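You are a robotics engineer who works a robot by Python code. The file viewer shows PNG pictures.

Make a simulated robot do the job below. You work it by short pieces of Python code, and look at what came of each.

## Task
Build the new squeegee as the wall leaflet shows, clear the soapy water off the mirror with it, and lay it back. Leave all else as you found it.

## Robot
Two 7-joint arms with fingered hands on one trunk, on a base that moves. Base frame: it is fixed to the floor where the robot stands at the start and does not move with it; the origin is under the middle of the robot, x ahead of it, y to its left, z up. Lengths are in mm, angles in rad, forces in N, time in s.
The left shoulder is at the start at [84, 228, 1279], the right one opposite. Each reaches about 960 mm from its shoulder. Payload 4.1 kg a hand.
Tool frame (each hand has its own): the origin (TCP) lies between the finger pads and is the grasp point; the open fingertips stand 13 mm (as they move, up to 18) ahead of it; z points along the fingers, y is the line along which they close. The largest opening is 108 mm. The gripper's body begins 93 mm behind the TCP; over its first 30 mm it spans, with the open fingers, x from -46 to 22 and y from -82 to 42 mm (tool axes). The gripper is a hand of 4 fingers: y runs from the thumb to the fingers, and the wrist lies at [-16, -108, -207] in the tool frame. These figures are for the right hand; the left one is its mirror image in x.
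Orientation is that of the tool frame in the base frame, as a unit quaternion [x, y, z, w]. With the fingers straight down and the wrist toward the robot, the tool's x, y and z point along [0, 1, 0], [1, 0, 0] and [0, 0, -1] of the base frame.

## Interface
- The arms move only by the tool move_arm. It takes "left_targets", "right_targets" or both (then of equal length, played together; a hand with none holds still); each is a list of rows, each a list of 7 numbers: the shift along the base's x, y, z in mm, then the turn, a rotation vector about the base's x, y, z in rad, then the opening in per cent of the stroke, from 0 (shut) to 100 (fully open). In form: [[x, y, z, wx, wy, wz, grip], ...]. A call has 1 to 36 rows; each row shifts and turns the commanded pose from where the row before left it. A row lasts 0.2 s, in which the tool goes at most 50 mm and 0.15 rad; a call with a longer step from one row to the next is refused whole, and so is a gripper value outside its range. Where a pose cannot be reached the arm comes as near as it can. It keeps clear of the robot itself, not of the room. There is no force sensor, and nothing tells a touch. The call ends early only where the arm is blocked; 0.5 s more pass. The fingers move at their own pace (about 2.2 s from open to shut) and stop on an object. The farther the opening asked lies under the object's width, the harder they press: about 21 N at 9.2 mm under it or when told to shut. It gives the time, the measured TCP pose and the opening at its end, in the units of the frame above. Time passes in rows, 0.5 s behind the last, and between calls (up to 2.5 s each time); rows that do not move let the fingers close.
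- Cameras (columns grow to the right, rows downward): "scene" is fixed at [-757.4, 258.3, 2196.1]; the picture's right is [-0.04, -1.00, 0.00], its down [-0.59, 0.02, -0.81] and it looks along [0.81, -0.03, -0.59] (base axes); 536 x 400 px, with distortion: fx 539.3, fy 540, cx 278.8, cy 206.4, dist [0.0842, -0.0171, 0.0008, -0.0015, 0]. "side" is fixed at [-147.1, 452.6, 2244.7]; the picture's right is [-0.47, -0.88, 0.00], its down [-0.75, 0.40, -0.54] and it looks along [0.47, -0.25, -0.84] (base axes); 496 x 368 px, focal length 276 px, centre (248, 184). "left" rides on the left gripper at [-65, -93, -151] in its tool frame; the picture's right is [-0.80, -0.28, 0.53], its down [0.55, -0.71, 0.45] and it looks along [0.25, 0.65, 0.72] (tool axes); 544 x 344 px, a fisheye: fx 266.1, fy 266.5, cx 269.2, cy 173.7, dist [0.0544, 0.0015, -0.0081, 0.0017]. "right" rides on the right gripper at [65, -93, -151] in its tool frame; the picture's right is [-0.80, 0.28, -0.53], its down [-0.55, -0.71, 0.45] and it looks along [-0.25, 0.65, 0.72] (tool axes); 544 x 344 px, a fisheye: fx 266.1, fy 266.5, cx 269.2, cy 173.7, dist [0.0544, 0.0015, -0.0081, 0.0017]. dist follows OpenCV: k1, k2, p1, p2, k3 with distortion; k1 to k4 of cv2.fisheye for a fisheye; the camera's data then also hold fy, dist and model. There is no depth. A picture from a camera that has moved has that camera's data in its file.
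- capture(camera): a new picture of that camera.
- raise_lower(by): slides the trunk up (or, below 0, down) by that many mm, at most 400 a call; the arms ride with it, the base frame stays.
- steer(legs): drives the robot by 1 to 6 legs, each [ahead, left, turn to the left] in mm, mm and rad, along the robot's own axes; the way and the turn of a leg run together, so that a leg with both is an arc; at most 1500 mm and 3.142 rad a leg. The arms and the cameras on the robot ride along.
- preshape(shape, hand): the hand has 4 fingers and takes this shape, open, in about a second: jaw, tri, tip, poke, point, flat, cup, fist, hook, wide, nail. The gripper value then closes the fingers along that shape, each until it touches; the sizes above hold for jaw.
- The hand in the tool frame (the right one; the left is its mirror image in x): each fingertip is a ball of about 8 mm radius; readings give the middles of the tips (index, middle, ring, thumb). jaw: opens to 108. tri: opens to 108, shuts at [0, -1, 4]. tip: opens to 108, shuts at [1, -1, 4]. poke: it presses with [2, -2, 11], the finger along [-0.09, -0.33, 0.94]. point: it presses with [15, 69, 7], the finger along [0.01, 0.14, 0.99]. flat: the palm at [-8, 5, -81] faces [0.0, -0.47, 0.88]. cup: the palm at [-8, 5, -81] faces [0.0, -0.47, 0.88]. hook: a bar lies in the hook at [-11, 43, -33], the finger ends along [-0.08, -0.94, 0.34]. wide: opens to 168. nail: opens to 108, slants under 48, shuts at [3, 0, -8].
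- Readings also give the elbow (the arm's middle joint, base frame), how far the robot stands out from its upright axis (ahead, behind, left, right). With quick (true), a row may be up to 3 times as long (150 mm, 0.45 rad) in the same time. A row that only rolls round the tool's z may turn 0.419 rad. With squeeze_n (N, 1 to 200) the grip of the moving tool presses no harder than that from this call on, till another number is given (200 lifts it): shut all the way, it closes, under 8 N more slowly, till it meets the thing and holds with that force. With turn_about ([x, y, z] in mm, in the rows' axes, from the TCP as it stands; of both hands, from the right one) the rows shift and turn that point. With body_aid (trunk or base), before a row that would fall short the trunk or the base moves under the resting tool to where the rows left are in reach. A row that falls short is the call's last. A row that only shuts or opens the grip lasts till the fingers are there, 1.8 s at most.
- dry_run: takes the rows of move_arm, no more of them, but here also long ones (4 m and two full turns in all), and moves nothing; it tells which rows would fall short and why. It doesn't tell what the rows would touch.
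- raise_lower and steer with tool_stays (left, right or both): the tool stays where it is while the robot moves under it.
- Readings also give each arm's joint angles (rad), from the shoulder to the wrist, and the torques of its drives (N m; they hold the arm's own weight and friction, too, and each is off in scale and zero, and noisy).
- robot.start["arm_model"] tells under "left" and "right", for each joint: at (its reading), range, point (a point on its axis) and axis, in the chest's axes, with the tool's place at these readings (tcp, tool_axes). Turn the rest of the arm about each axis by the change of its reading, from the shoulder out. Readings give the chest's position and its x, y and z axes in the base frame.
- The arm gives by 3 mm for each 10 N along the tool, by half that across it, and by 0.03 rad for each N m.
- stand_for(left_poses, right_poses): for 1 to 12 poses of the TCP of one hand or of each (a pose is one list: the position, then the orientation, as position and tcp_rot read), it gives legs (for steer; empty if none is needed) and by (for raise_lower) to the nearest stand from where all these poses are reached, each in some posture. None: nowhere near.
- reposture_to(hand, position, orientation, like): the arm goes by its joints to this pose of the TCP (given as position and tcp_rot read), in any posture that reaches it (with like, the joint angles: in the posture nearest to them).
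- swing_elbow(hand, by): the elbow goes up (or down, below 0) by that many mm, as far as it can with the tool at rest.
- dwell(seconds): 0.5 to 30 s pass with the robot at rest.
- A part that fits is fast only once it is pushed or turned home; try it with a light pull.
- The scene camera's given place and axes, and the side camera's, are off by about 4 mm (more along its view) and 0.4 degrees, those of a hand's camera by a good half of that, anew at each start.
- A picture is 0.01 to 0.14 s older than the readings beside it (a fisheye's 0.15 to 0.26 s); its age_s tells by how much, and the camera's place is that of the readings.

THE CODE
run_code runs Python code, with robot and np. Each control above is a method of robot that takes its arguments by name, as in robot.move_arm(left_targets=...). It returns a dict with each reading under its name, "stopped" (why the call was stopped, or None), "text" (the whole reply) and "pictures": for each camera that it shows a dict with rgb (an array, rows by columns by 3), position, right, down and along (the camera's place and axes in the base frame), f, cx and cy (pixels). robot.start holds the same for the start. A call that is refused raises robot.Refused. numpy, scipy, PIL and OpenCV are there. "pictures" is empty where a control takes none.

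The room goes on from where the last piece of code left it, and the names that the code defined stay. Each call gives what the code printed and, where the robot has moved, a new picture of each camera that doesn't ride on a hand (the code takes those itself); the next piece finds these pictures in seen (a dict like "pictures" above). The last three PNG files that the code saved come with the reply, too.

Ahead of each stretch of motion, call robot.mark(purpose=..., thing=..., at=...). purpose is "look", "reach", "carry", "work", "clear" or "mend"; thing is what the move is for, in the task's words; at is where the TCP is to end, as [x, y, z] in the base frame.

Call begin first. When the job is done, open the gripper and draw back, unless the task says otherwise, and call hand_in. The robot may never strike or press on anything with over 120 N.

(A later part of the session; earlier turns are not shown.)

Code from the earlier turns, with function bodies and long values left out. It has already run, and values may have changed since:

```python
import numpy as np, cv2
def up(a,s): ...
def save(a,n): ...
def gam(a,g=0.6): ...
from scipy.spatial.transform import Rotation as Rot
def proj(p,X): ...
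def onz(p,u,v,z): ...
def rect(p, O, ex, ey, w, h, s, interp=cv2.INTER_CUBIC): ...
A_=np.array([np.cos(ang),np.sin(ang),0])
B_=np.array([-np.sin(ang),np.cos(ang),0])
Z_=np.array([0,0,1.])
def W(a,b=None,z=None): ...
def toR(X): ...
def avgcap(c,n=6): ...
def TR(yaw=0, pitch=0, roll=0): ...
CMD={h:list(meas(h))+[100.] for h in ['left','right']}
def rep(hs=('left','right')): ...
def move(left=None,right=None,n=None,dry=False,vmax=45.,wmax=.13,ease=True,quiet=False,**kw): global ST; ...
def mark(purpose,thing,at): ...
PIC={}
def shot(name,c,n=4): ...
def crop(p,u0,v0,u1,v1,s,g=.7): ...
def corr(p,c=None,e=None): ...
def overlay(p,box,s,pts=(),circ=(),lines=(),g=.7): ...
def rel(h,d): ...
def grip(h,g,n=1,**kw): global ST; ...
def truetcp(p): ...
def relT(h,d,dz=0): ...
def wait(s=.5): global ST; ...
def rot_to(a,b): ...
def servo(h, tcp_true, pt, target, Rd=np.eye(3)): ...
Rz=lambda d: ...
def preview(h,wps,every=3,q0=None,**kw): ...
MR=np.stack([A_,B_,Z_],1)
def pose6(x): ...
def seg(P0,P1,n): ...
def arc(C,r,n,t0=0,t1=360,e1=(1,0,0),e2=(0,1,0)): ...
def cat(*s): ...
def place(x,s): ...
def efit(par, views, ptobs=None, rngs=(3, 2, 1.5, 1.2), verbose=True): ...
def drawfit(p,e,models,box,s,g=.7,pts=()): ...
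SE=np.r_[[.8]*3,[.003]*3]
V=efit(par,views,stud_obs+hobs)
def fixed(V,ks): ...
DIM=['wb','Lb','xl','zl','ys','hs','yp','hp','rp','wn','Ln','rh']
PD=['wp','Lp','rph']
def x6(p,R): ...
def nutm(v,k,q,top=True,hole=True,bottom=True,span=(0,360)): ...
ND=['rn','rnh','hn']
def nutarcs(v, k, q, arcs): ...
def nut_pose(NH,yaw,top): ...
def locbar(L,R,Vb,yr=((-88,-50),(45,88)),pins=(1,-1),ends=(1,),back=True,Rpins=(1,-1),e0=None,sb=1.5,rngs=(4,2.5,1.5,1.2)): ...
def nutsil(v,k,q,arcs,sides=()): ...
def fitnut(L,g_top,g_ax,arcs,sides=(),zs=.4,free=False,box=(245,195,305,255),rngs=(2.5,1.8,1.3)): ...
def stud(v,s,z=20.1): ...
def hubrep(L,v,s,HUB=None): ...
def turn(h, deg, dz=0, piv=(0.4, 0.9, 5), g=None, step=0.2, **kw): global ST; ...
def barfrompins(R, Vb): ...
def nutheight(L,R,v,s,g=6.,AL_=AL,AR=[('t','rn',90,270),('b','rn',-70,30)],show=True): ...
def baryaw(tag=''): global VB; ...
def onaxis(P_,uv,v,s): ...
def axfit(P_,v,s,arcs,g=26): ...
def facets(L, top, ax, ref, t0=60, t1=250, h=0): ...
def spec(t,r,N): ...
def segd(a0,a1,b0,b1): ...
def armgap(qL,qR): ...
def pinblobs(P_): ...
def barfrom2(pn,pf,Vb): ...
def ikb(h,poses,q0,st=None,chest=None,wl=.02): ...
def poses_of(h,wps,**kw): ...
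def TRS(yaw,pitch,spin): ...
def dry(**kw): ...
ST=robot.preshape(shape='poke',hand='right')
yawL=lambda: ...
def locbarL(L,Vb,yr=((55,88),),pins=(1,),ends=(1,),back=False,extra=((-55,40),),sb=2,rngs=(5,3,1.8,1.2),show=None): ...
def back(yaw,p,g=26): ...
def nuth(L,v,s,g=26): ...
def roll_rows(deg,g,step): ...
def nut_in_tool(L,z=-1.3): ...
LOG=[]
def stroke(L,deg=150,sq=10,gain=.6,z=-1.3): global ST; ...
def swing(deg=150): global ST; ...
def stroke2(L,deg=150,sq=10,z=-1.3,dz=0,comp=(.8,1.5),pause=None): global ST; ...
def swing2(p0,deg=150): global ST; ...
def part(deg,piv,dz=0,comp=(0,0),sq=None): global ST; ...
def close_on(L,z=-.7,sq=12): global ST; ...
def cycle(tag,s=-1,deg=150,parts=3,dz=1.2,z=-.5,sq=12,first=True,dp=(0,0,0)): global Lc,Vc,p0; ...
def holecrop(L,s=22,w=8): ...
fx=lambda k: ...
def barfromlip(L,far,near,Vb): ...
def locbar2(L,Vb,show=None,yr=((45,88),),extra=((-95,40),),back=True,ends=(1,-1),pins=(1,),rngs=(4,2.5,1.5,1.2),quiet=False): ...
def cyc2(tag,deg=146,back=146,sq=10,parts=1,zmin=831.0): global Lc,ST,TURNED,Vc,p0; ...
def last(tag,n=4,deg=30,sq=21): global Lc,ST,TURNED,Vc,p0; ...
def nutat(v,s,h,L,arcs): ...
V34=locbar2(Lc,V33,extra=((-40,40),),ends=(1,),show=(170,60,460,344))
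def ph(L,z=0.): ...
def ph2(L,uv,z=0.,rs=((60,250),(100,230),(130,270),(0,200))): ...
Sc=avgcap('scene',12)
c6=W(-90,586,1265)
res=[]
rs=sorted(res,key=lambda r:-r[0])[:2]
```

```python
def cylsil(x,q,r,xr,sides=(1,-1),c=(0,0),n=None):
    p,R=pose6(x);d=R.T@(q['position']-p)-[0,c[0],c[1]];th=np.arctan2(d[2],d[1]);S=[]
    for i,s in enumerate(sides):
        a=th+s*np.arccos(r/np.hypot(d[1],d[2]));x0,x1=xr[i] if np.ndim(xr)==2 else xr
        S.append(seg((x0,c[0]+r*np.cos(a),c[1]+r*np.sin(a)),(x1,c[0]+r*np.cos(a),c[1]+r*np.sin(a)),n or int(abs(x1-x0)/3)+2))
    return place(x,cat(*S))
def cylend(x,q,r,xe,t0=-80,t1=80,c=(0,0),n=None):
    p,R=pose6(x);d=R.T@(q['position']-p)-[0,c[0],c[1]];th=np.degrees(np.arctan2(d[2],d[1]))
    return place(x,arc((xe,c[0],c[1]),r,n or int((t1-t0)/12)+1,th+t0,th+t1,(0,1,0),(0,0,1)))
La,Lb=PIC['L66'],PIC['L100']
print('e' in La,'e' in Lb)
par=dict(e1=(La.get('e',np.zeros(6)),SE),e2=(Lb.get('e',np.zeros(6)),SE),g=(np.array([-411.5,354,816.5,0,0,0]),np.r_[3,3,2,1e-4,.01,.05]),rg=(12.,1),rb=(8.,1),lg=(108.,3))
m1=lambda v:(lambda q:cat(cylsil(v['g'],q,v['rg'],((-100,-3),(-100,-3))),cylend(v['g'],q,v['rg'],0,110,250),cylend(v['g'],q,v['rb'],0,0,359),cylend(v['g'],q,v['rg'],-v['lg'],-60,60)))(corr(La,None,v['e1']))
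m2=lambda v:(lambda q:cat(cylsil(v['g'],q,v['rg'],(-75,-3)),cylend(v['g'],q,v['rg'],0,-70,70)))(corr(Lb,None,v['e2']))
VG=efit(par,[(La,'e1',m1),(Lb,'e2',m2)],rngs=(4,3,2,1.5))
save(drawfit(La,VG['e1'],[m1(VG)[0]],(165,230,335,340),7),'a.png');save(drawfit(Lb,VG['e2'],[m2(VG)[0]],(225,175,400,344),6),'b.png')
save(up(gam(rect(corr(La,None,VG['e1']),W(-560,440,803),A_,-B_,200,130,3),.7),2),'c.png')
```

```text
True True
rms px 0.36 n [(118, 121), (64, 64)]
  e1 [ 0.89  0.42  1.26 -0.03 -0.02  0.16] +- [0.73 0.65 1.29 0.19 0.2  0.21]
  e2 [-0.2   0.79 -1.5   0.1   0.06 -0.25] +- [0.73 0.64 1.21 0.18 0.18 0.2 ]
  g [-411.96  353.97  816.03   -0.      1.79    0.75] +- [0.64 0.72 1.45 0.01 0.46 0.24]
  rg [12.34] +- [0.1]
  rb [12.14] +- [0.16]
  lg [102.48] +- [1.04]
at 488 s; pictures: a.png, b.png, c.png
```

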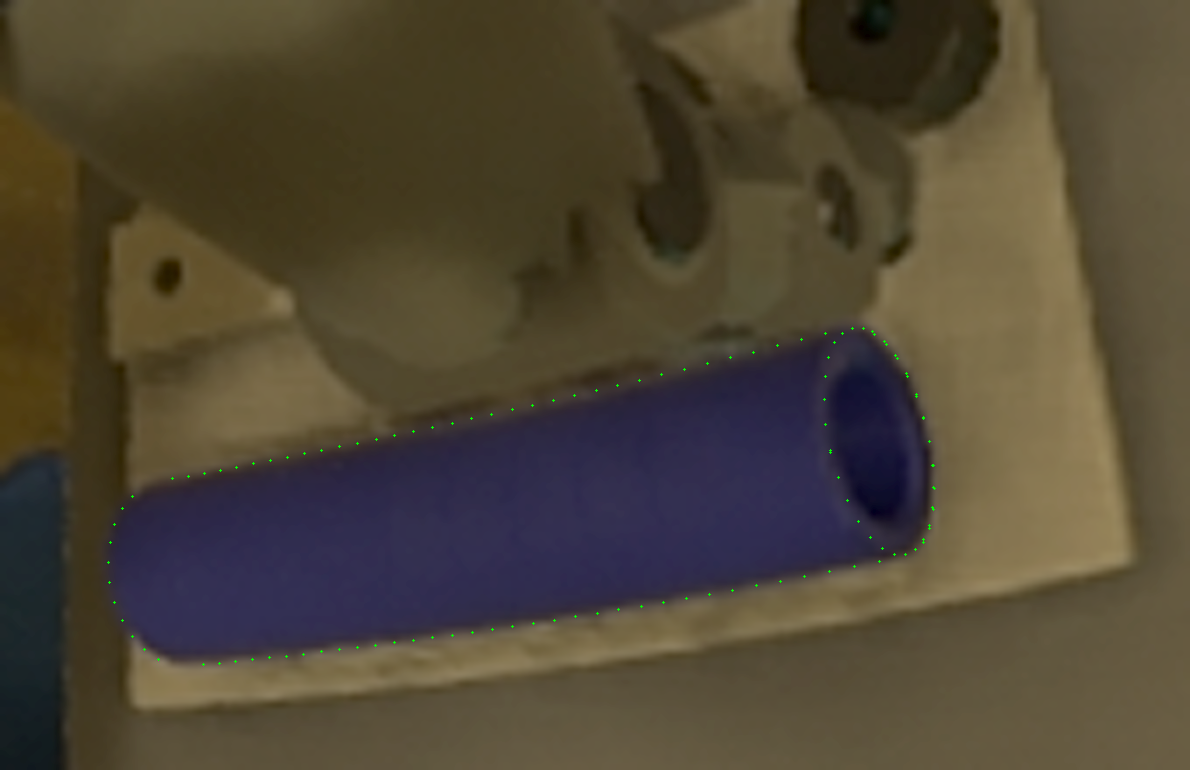

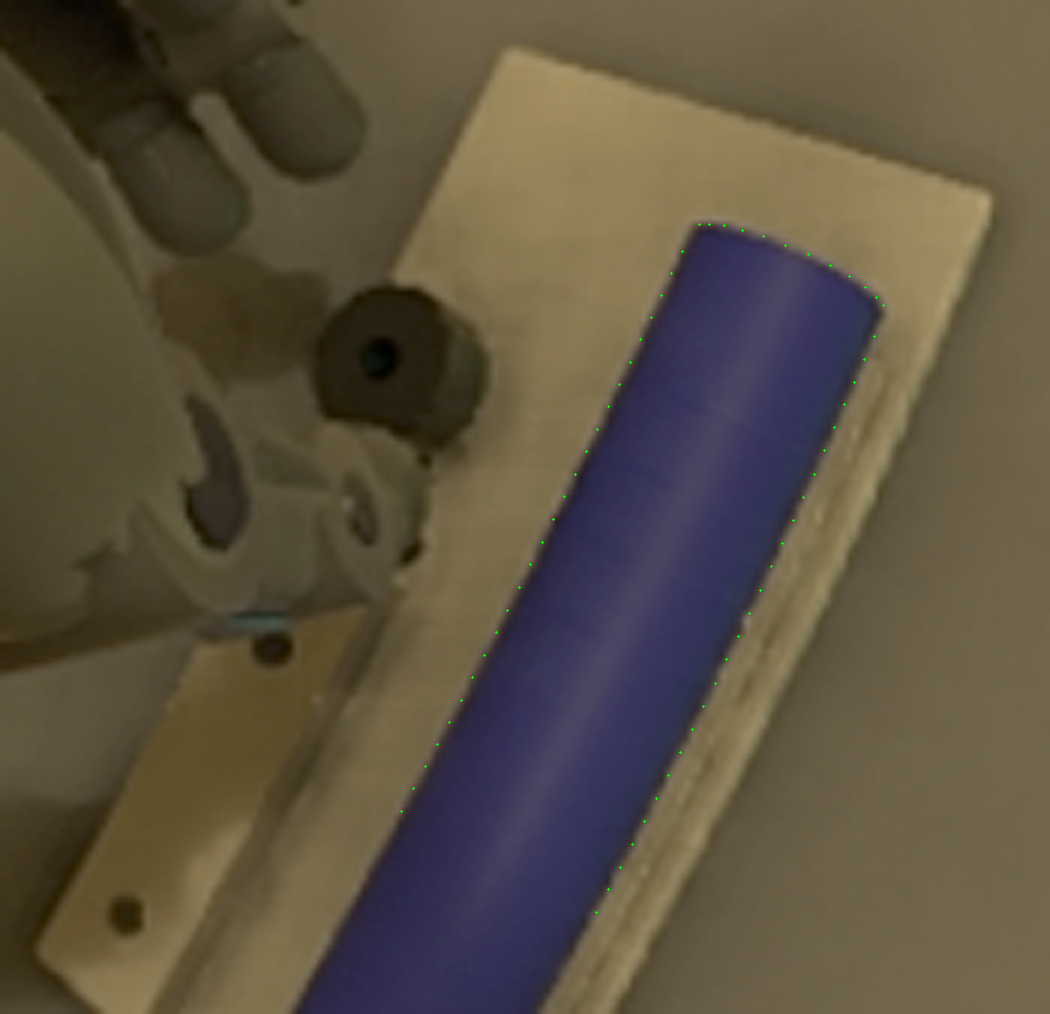

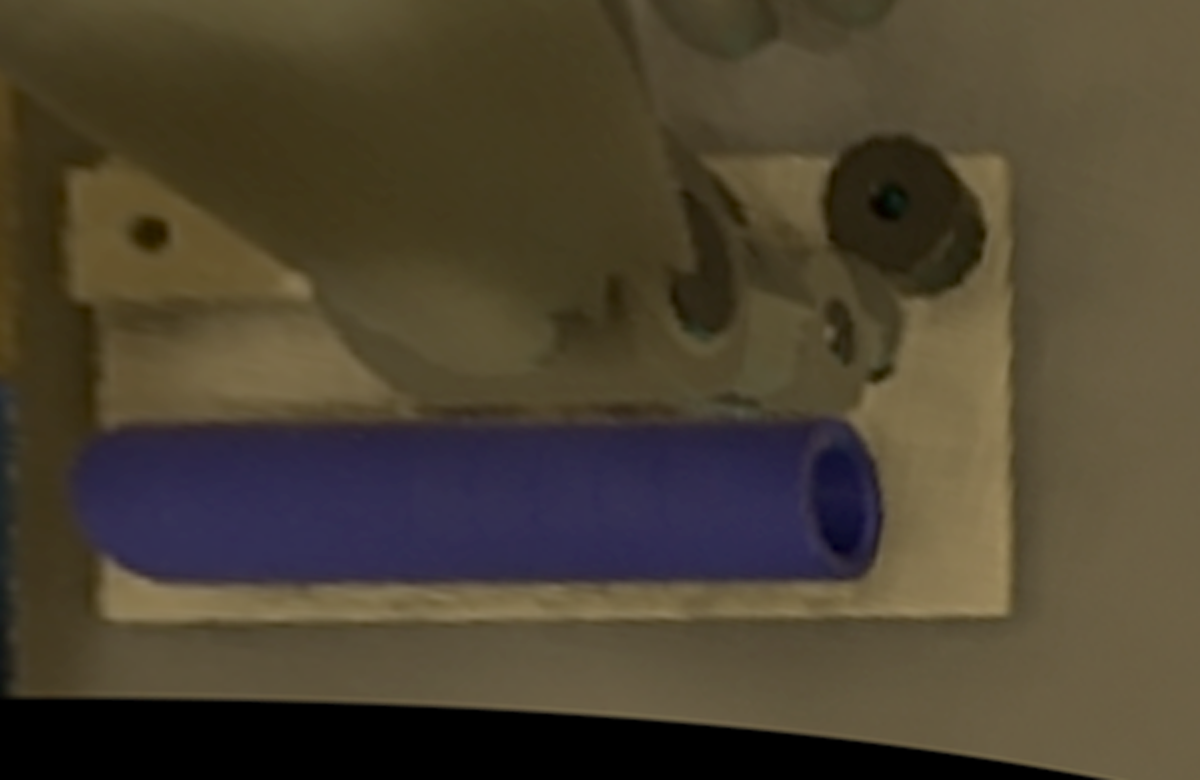

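```python
L=PIC['Lw4'];q=corr(L)
pn=toR(onz(q,645/2,543/2,832.3));pf=toR(onz(q,570/2,435/2,832.3));print(pn,pf)
g=barfrom2(pn,pf,V34)['bar'];print(g[:3],np.degrees(g[3:]))
def nutm(v,q,s,arcs=(('t','rn',70,290),('t','rnh',0,359))):
    p,R=pose6(v['bar']);return nutsil({**v,'n':x6(p+R@[0,s*24.1,v['hnut']],R)},'n',q,arcs)
def spigm(v,q,xr=(-120,-78),end=True,collar=False):
    S=[cylsil(v['bar'],q,v['rs'],xr,c=(v['ysp'],v['zs']))]
    if end: S.append(cylend(v['bar'],q,v['rs'],v['xs'],-65,65,c=(v['ysp'],v['zs'])))
    return cat(*S)
par=dict(eL=(np.zeros(6),np.r_[[.8,.8,1.5],[.003]*3]),bar=(g,np.r_[3,3,.05,.001,.01,.04]),hnut=(24.,.5),rs=(7.5,.5),ysp=(0.,.7),zs=(4.5,1),xs=(-122.,3),**fixed(V,DIM+PD+ND))
def m(v):
    q=corr(L,None,v['eL'])
    return cat(place(v['bar'],cat(seg((v['xl'],105,-v['zl']),(v['xl'],-38,-v['zl']),30),seg((-10.05,-45,0),(-10.05,-70,0),6))),nutm(v,q,-1),nutm(v,q,1,(('t','rn',90,250),('t','rnh',0,359))),spigm(v,q))
V35=efit(par,[(L,'eL',m)],rngs=(5,3,2,1.5))
save(drawfit(L,V35['eL'],[m(V35)[0]],(180,140,420,344),5),'a.png')
```

```text
[-169.3  372.2  832.3] [-142.4  411.2  832.3]
[-155.9  391.7  808.3] [  0.2   0.7 -34.6]
rms px 0.33 n [(125, 138)]
  eL [-0.04 -0.11  1.38  0.21  0.02 -0.  ] +- [0.78 0.79 0.53 0.26 0.18 0.17]
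  bar [-155.36  393.47  808.3     0.19    0.12  -34.13] +- [0.8  0.83 0.05 0.06 0.38 0.19]
  hnut [24.01] +- [0.44]
  rs [8.14] +- [0.08]
  ysp [0.12] +- [0.46]
  zs [4.93] +- [0.91]
  xs [-124.71] +- [1.08]
  wb [20.05] +- [0.]
  Lb [220.86] +- [0.]
  xl [22.06] +- [0.]
  zl [6.78] +- [0.]
  ys [24.12] +- [0.]
  hs [20.1] +- [0.]
  yp [99.43] +- [0.]
  hp [9.55] +- [0.]
  rp [7.59] +- [0.]
  wn [20.] +- [0.]
  Ln [74.22] +- [0.]
  rh [3.07] +- [0.]
  wp [16.25] +- [0.]
  Lp [70.02] +- [0.]
  rph [3.25] +- [0.]
  rn [10.38] +- [0.]
  rnh [2.87] +- [0.]
  hn [10.47] +- [0.]
at 488 s; pictures: a.png
```

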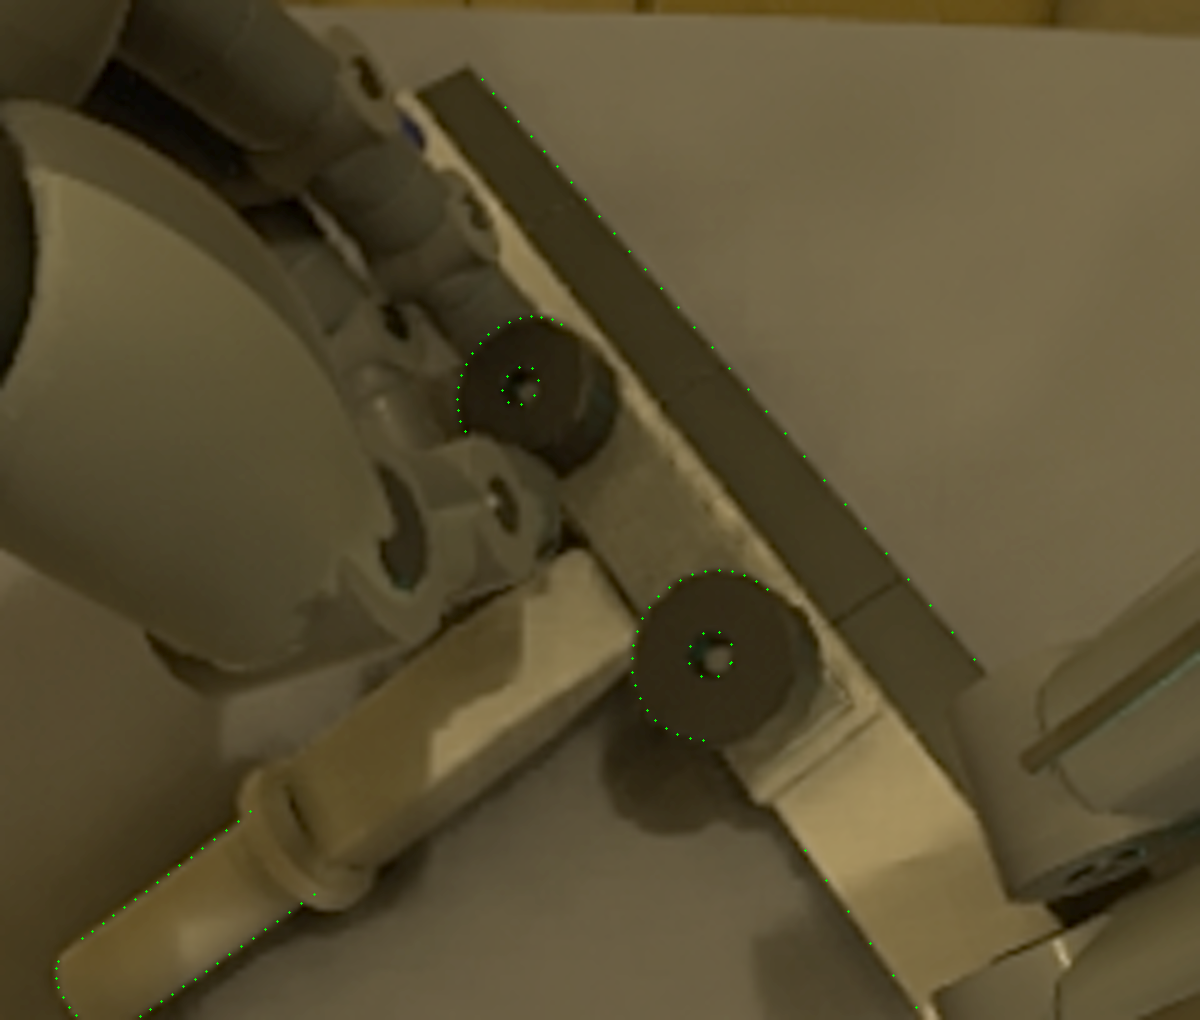

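```python
GP=W(-412-23,353.8,819.3)
up1=rel('left',(0,0,28))
wps=[(up1,None,30),(W(-220,400,880),TR(-33),40),(GP+[0,0,52],TR(0),60)]
o=preview('left',wps,every=3)
print([armgap(q,ST['right_joint angles']) for q,e in o[::3]])
print(dry(left=wps))
save(up(gam(PIC['R113']['rgb'],.7),2),'a.png')
```

```text
0 [1.52, 0.34, -1.95, 1.7, 0.54, -0.65, 1.53] err 0.000 [-533.  321. 1230.] [(69, 'flange', 'soapshelf'), (73, 'palm', 'soapshelf'), (81, 'wrist', 'soapshelf')]
3 [1.47, 0.56, -1.93, 2.03, 0.44, -0.98, 1.8] err 0.000 [-620.  312. 1239.] [(75, 'palm', 'soapshelf'), (94, 'flange', 'soapshelf'), (109, 'palm', 'bottle')]
6 [1.36, 0.81, -1.97, 2.26, 0.32, -1.23, 2.03] err 0.000 [-719.  273. 1230.] [(104, 'palm', 'soapshelf'), (126, 'palm', 'table'), (134, 'palm', 'bottle')]
8 [1.32, 0.92, -1.99, 2.33, 0.29, -1.3, 2.11] err 0.001 [-756.  250. 1229.] [(124, 'palm', 'table'), (129, 'palm', 'tap'), (131, 'palm', 'soapshelf')]
[[(83, 'cam', 'palm'), (100, 'flange', 'palm')], [(125, 'cam', 'palm'), (129, 'palm', 'palm')], [(183, 'cam', 'palm'), (212, 'palm', 'palm')]]
every row is in reach
at 488 s; pictures: scene, side, a.png
```

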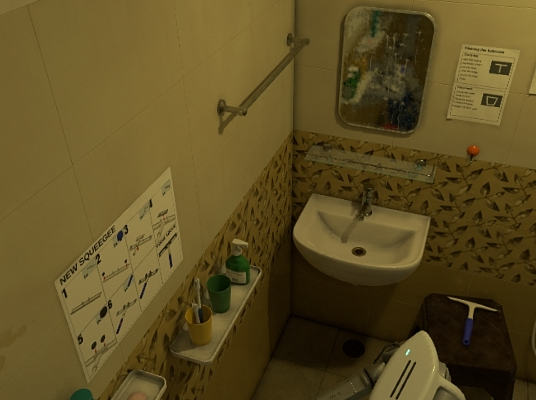

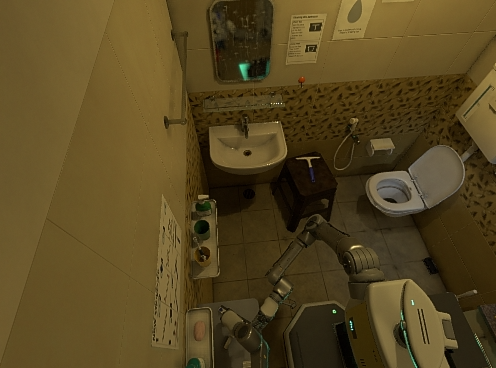

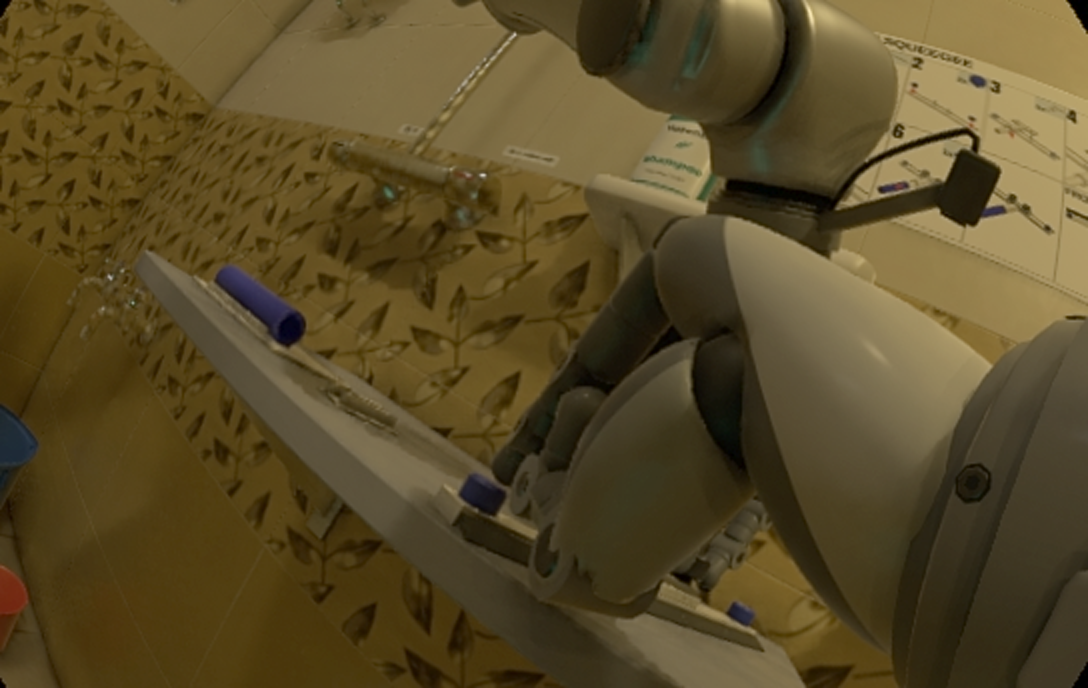

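```python
mark('clear','the second black nut',up1)
grip('left',30,1)
mark('reach','the blue grip of the new squeegee',GP)
move(left=wps)
ST=robot.preshape(shape='jaw',hand='left');CMD['left'][2]=100
rep(['left'])
L=shot('L201','left',5);R=shot('R201','right',5)
save(up(gam(L['rgb'],.7),2),'a.png');save(up(gam(R['rgb'],.7),2),'b.png')
```

```text
left pos [-148.7  418.7  830.8] err [ 0.9  0.4 -3.9] rot err mrad [-2.8 -3.5 10.3] gap 31.4 elbow [-534.1  318.7 1209.7] q [1.471, 0.323, -1.955, 1.67, 0.499, -0.654, 1.545]
   tips [[-9.9, 24.1, 3.9], [8.9, 24.1, 4.0], [26.8, -8.4, -60.6], [1.5, -25.4, 2.9]] tq [22.27, 5.6, 8.4, -0.34, -0.76, 0.13, 0.09]
rows 9 clock 492.8
left pos [-436.7  354.4  867. ] err [-1.7  0.6 -4.3] rot err mrad [-0.4  2.  14.6] gap 63.4 elbow [-753.9  249.3 1224.1] q [1.314, 0.916, -1.984, 2.328, 0.293, -1.314, 2.11]
   tips [[-10.2, 39.2, 4.0], [9.7, 40.1, 3.6], [26.8, -8.4, -60.6], [4.3, -39.7, 3.3]] tq [17.81, 5.19, 6.94, 2.39, -1.06, -0.22, 0.04]
left pos [-436.1  354.2  866.5] err [-1.1  0.4 -4.8] rot err mrad [-2.4  1.6 12.6] gap 103.8 elbow [-757.9  250.5 1223.5] q [1.312, 0.915, -1.984, 2.328, 0.291, -1.314, 2.11]
   tips [[-9.3, 61.2, 4.1], [8.9, 61.2, 4.5], [29.3, 56.6, 1.0], [7.7, -60.8, 1.8]] tq [18.46, 5.98, 6.76, 2.7, -1.21, -0.34, 0.07]
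at 494 s; pictures: scene, side, a.png, b.png
```

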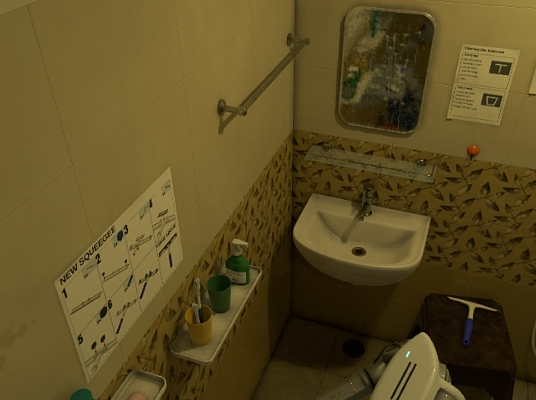

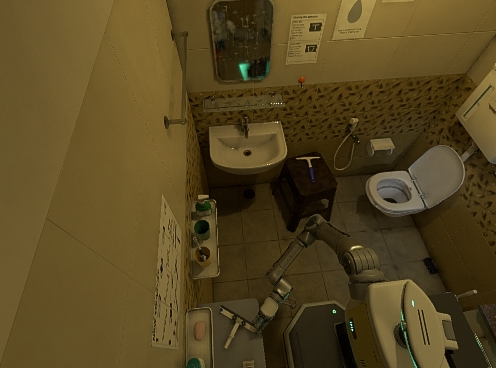

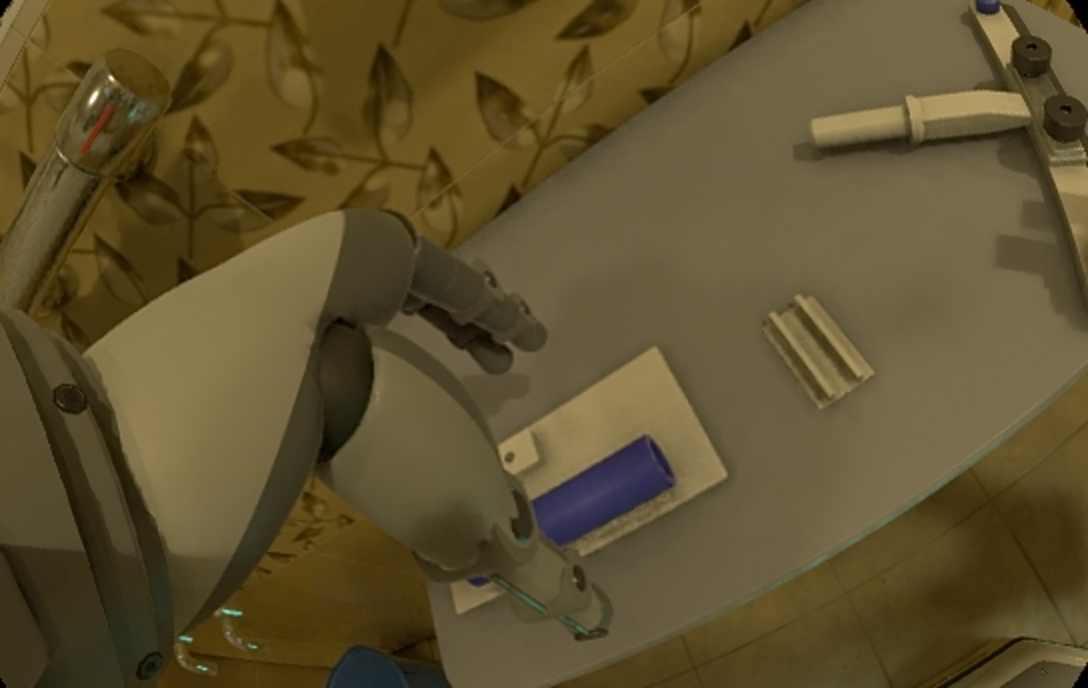

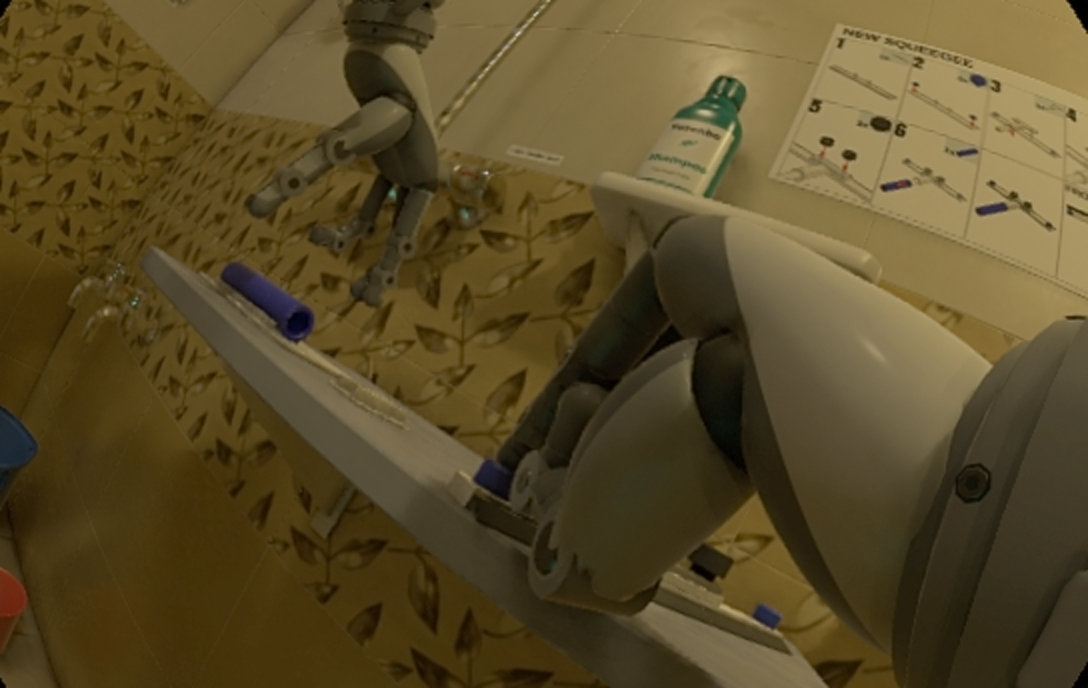

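```python
L=PIC['L201'];R=PIC['R201']
SE2=np.r_[[1.2]*3,[.003]*3]
par=dict(e1=(La['e'],SE),e2=(Lb['e'],SE),e3=(np.zeros(6),SE2),e4=(np.zeros(6),np.r_[[2.]*3,[.006]*3]),g=(np.array([-411.9,354,816.,0,0,0.01]),np.r_[3,3,2,1e-4,.003,.05]),rg=(12.3,1),lg=(106.,4))
m1=lambda v:(lambda q:cat(cylsil(v['g'],q,v['rg'],((-90,-3),(-90,-3))),cylend(v['g'],q,v['rg'],0,110,250)))(corr(La,None,v['e1']))
m2=lambda v:(lambda q:cat(cylsil(v['g'],q,v['rg'],(-75,-3)),cylend(v['g'],q,v['rg'],0,-70,70)))(corr(Lb,None,v['e2']))
m3=lambda v:(lambda q:cat(cylsil(v['g'],q,v['rg'],(-52,-3)),cylend(v['g'],q,v['rg'],0,110,250)))(corr(L,None,v['e3']))
m4=lambda v:(lambda q:cat(cylsil(v['g'],q,v['rg'],(-95,-3)),cylend(v['g'],q,v['rg'],0,110,250)))(corr(R,None,v['e4']))
VG=efit(par,[(La,'e1',m1),(Lb,'e2',m2),(L,'e3',m3),(R,'e4',m4)],rngs=(4,3,2,1.5))
L['e']=VG['e3'];R['e']=VG['e4']
save(drawfit(L,VG['e3'],[m3(VG)[0]],(220,160,380,320),6),'a.png');save(drawfit(R,VG['e4'],[m4(VG)[0]],(90,80,230,200),7),'b.png')
tp,Rt=truetcp(L);print(toR(tp),toR(CMD['left'][0]),toR(Rot.from_matrix(Rt@CMD['left'][1].T).as_rotvec())*1e3)
print(toR(onz(corr(L),537/2,462/2,811)),toR(onz(corr(L),530/2,428/2,811)))
```

```text
rms px 0.36 n [(73, 74), (64, 64), (48, 48), (68, 76)]
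  e1 [ 0.6   0.24  1.03 -0.03  0.08  0.11] +- [0.83 0.64 1.3  0.18 0.17 0.16]
  e2 [ 0.12  0.86 -1.82  0.11 -0.01 -0.17] +- [0.84 0.63 1.32 0.18 0.17 0.15]
  e3 [-1.68  1.64 -2.34  0.01  0.03 -0.05] +- [0.65 0.89 1.62 0.17 0.17 0.16]
  e4 [ 45.36 -35.97   3.53   0.1   -0.33   0.17] +- [3.19 5.24 2.21 0.34 0.36 0.4 ]
  g [-411.73  353.27  817.88   -0.      0.21    0.28] +- [0.68 0.76 1.75 0.01 0.27 0.17]
  rg [12.25] +- [0.11]
  lg [106.] +- [4.]
[-436.5  355.6  865.6] [-435.   353.8  871.3] [-1.9  4.8 12.6]
[-467.9  386.4  811. ] [-465.8  405.5  811. ]
at 494 s; pictures: a.png, b.png
```

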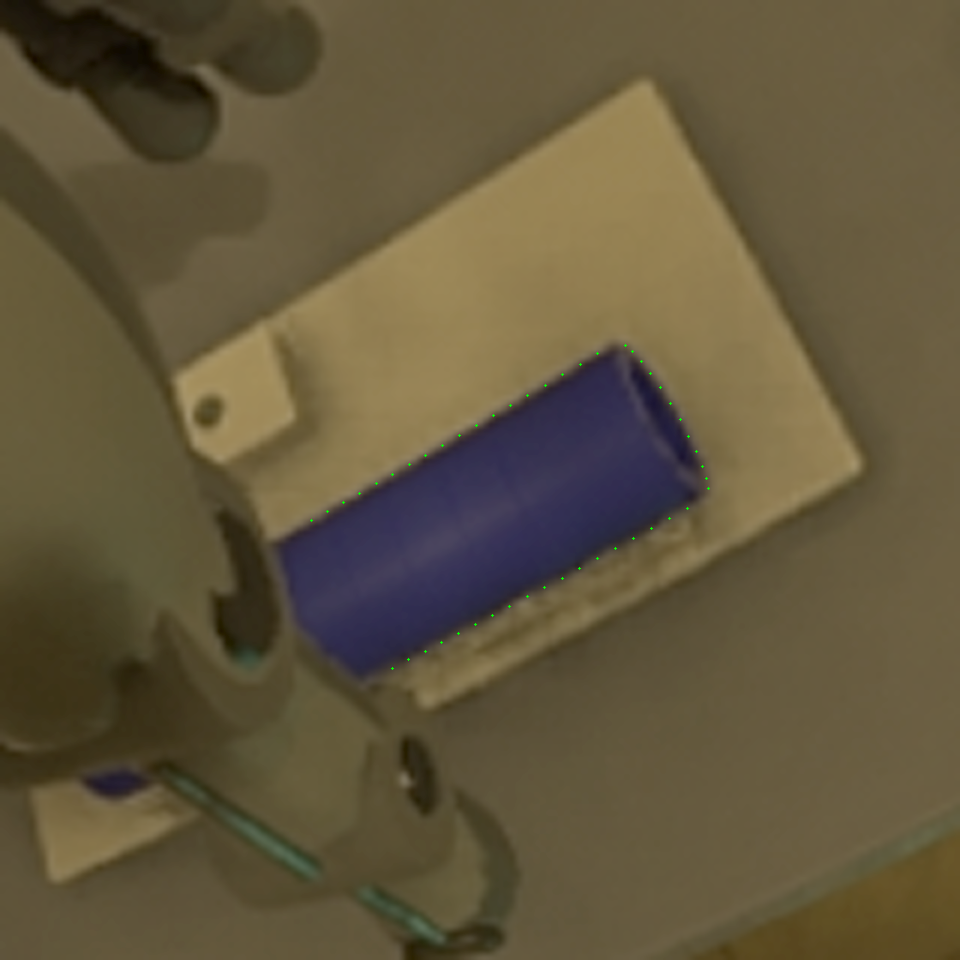

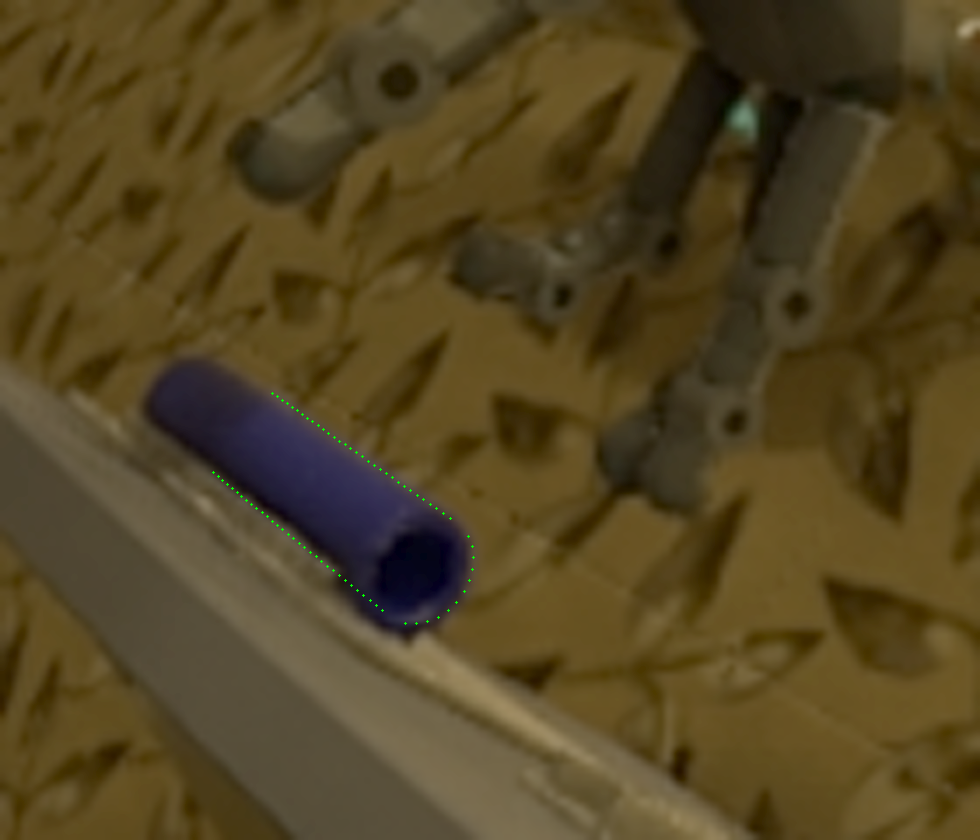

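```python
R.pop('e');par.pop('e4');par['e3']=(np.zeros(6),SE2)
VG=efit(par,[(La,'e1',m1),(Lb,'e2',m2),(L,'e3',m3)],rngs=(4,3,2,1.5));L['e']=VG['e3']
tp,Rt=truetcp(L);gp,gR=pose6(VG['g'])
tgt=gp+gR@[-19.5,0,0]+[0,0,3.0]
Rd=Rz(np.degrees(VG['g'][5]))@TR(0)@Rt.T
p1,R1_=servo('left',tp,tp,tgt,Rd);print(toR(tgt),toR(p1),toR(Rot.from_matrix(Rd).as_rotvec())*1e3)
save(overlay(R,(90,80,230,200),7,circ=[(gp,12.3,gR[:,0]),(gp-106*gR[:,0],12.3,gR[:,0])],pts=[tp+Rt@t for t in L['tips']]),'b.png')
```

```text
rms px 0.29 n [(74, 74), (64, 64), (48, 48)]
  e1 [ 1.48  0.38  1.27 -0.03  0.09  0.09] +- [0.82 0.65 1.08 0.18 0.17 0.15]
  e2 [-0.35  0.5  -1.02  0.09 -0.02 -0.14] +- [0.71 0.63 0.84 0.17 0.17 0.14]
  e3 [-1.13  0.97 -1.11  0.01  0.03 -0.03] +- [0.61 0.82 1.16 0.17 0.17 0.15]
  g [-411.73  353.76  816.58    0.      0.02    0.25] +- [0.61 0.74 1.43 0.01 0.17 0.15]
  rg [12.42] +- [0.1]
  lg [106.] +- [4.]
[-431.2  353.7  819.6] [-430.3  352.5  824. ] [ 1.9 -4.7 -8.6]
at 494 s; pictures: b.png
```

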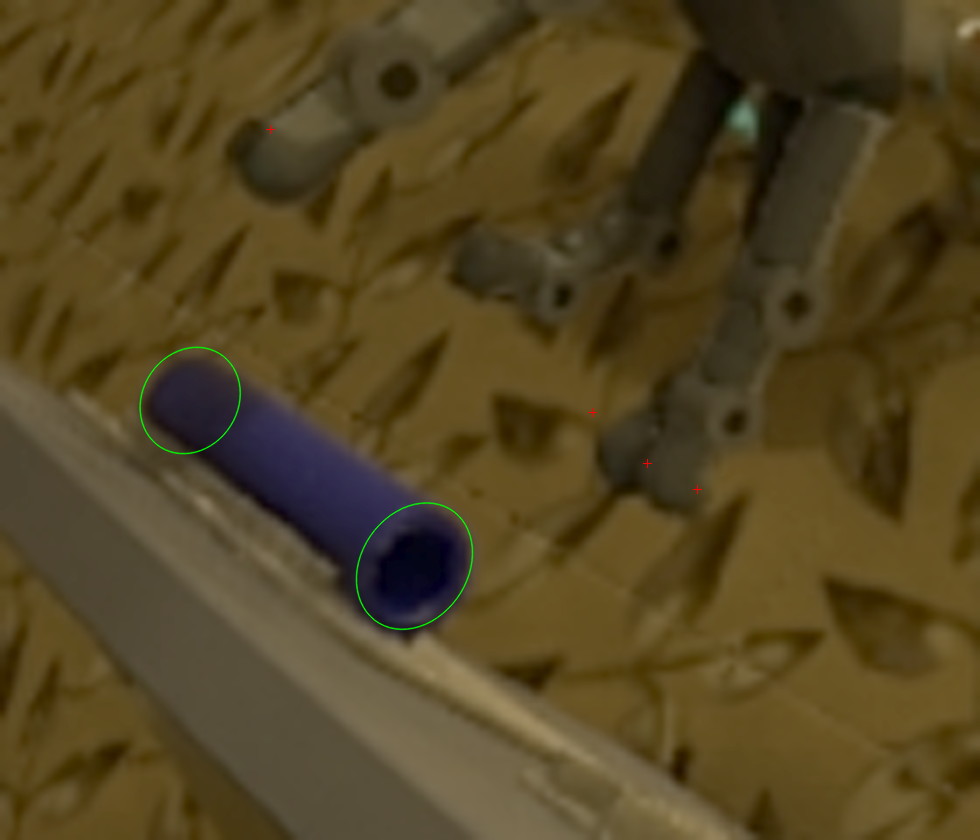

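```python
mark('reach','the blue grip of the new squeegee',tgt)
move(left=[(p1+[0,0,18],R1_,34)],n=7,quiet=True)
move(left=[(p1,R1_,34)],n=3)
L=shot('L202','left',5);R=shot('R202','right',5)
tp,Rt=truetcp(L)
save(overlay(L,(190,140,370,300),6,circ=[(gp,12.3,gR[:,0])],pts=[tp+Rt@t for t in L['tips']]),'a.png')
save(overlay(R,(90,100,230,200),8,circ=[(gp,12.3,gR[:,0])],pts=[tp+Rt@t for t in L['tips']]),'b.png')
```

```text
rows 3 clock 496.7
left pos [-430.5  351.8  821.4] err [-0.3 -0.7 -2.6] rot err mrad [-0.8 -1.2 11. ] gap 37.1 elbow [-746.6  254.  1192.4] q [1.234, 0.855, -2.019, 2.231, 0.195, -1.281, 2.145]
   tips [[-9.2, 26.0, 4.2], [9.4, 27.3, 4.2], [26.8, 27.9, -0.8], [2.2, -27.4, 3.5]] tq [17.82, 5.61, 6.47, 3.13, -1.1, -0.38, 0.08]
at 497 s; pictures: scene, side, a.png, b.png
```

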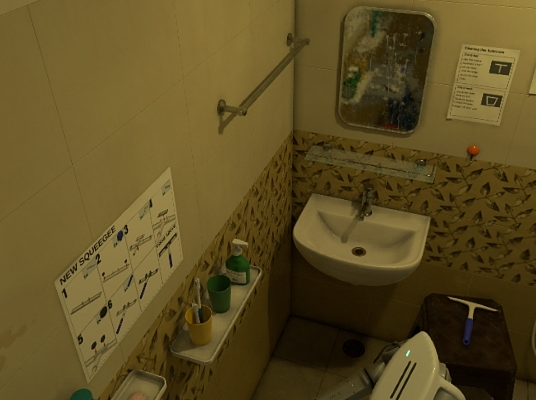

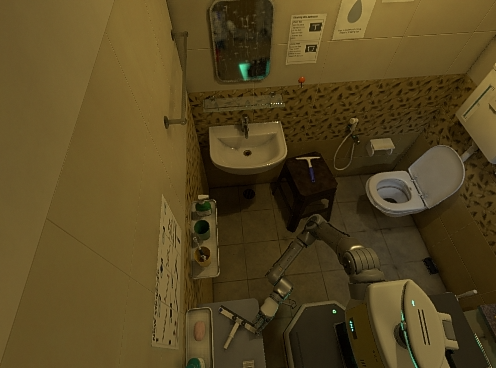

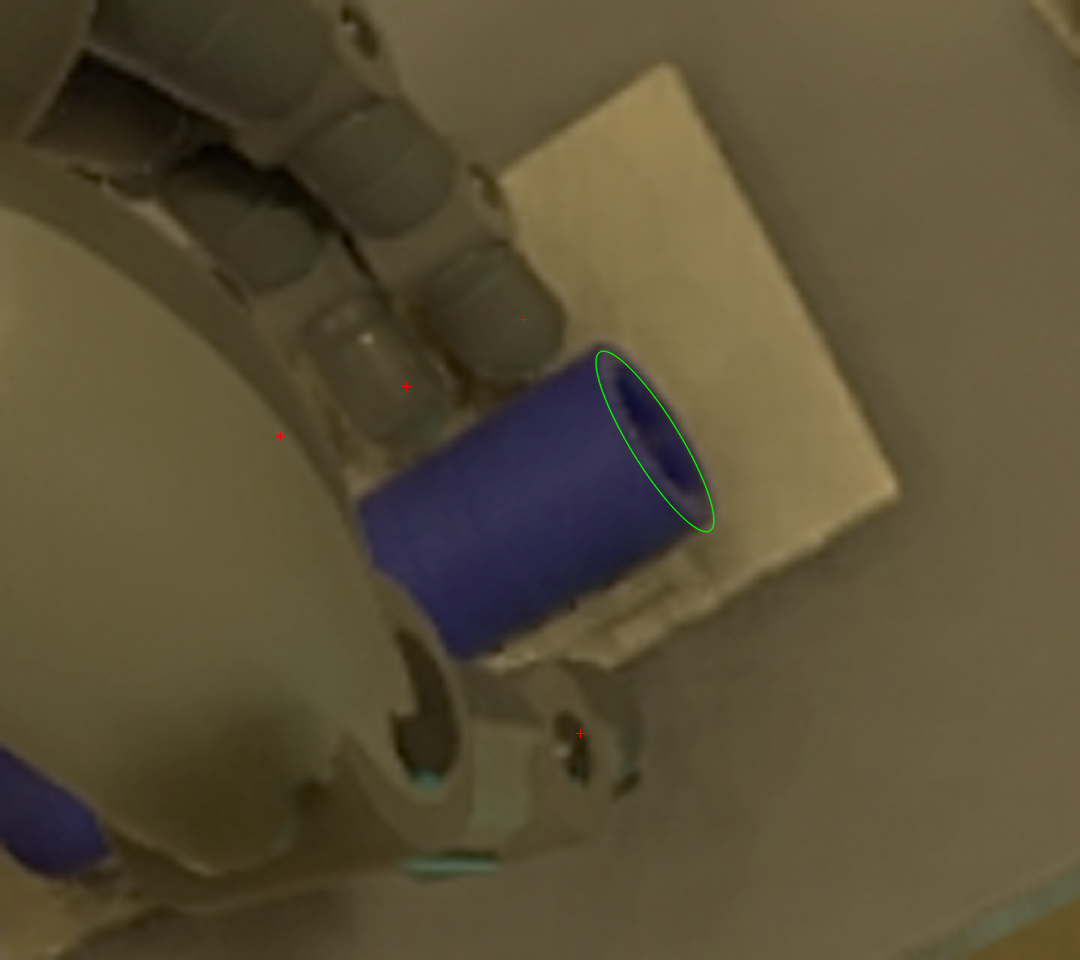

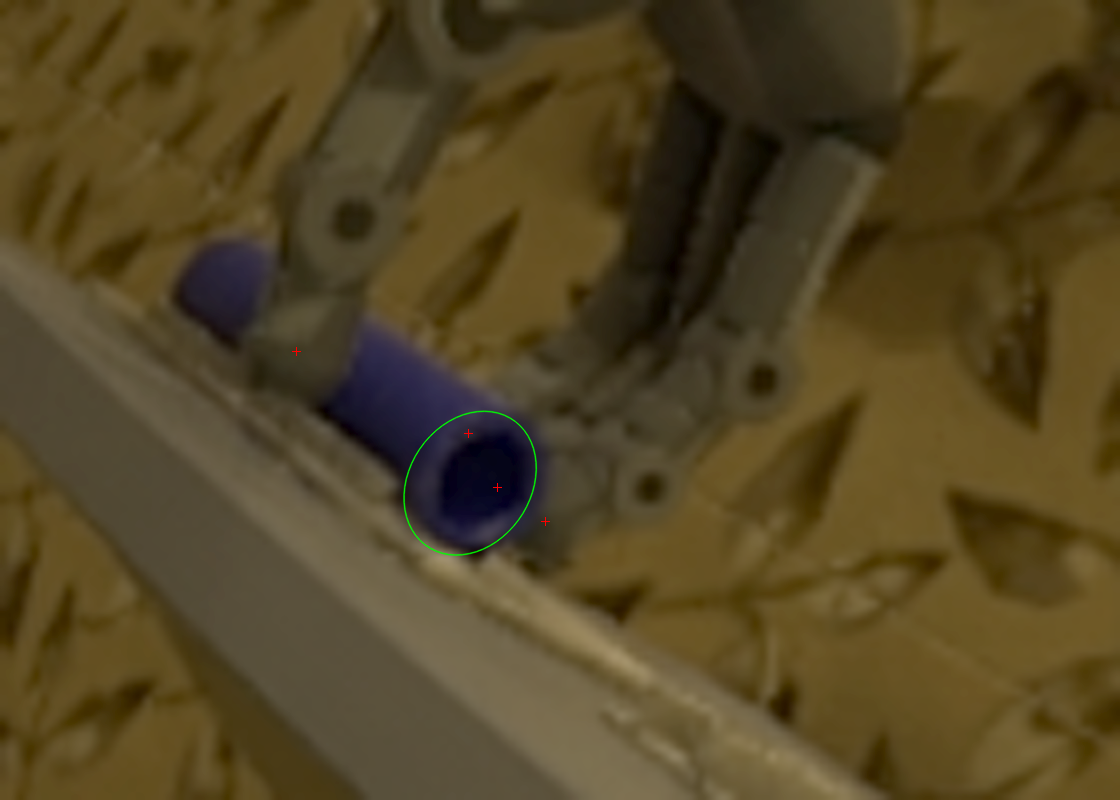

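```python
def gripintool(L,g0,xr=((-35,-3),(-35,-3)),sy=2.,sz=2.,rg=12.35,box=(215,170,335,280),back=False,rngs=(3,2,1.5,1.2),bore=False):
    # pose of the grip in the tool frame; g0=(mouth point, axis) in the tool frame
    tp,Rt=truetcp(L);ax=Rt@g0[1];R_=rot_to(A_,ax)@MR;g=x6(tp+Rt@g0[0],R_)
    par=dict(g=(g,np.r_[2,sy,sz,1e-4,.05,.05]),rb=(8.6,.5))
    q=corr(L)
    def m(v):
        S=[cylsil(v['g'],q,rg,xr),cylend(v['g'],q,rg,0,110,250),cylend(v['g'],q,rg,0,-60,60)]
        if bore: S.append(cylend(v['g'],q,v['rb'],0,0,359))
        return cat(*S)
    v=efit(par,[(L,None,m)],rngs=rngs,verbose=False);p,R=pose6(v['g']);o=(Rt.T@(p-tp),Rt.T@R[:,0])
    print('mouth',o[0].round(2).tolist(),'axis',o[1].round(3).tolist(),'rb',round(float(v['rb']),2))
    return o,v,drawfit(L,L.get('e'),[m(v)[0]],box,8,g=.6)
g0=(Rt.T@(gp-tp),Rt.T@gR[:,0]);print(g0)
o,v,im=gripintool(L,g0,sz=.7);save(im,'a.png')
```

```text
(array([-18.6,   1.1,   5.3]), array([-1.,  0.,  0.]))
mouth [-19.83, 0.76, 3.77] axis [-0.999, 0.024, 0.04] rb 8.6
at 497 s; pictures: a.png
```

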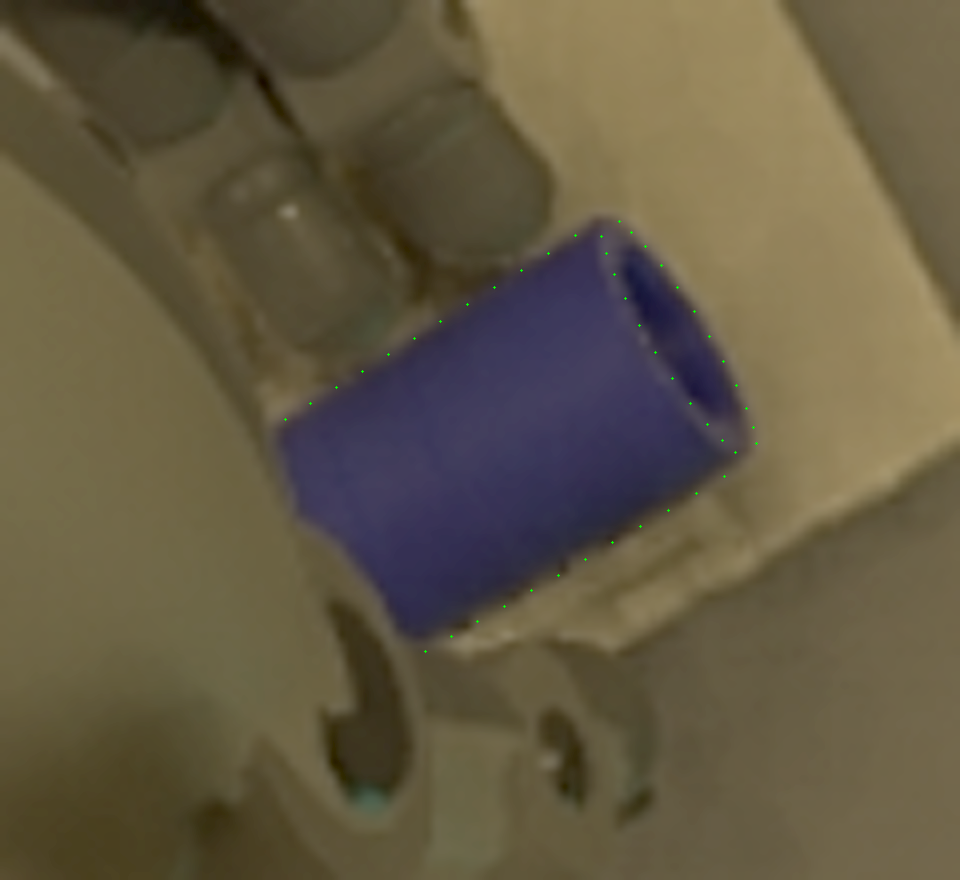

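```python
move(left=[(relT('left',(0,1.3,1.6)),None,28)],n=1,quiet=True)
grip('left',0,1,squeeze_n=200)
wait(.5)
L=shot('L203','left',5);R=shot('R203','right',5);print(ST['left_fingertips'])
save(crop(L,190,140,370,300,6),'a.png');save(crop(R,90,100,230,200,8),'b.png')
```

```text
left pos [-431.6  354.4  818.5] err [-1.4  0.6 -3.9] rot err mrad [-1.2  0.7  9.1] gap 17.8 elbow [-748.2  250.3 1186.9] q [1.23, 0.852, -2.019, 2.22, 0.194, -1.276, 2.142]
   tips [[-8.7, 15.5, 4.6], [9.9, 16.9, 4.3], [27.0, 17.0, -0.1], [0.6, -18.5, 2.9]] tq [18.18, 5.79, 6.23, 3.15, -1.0, -0.15, 0.09]
[[-8.7, 15.5, 4.6], [9.9, 16.9, 4.3], [27.0, 17.0, -0.1], [0.6, -18.5, 2.9]]
at 499 s; pictures: scene, side, a.png, b.png
```

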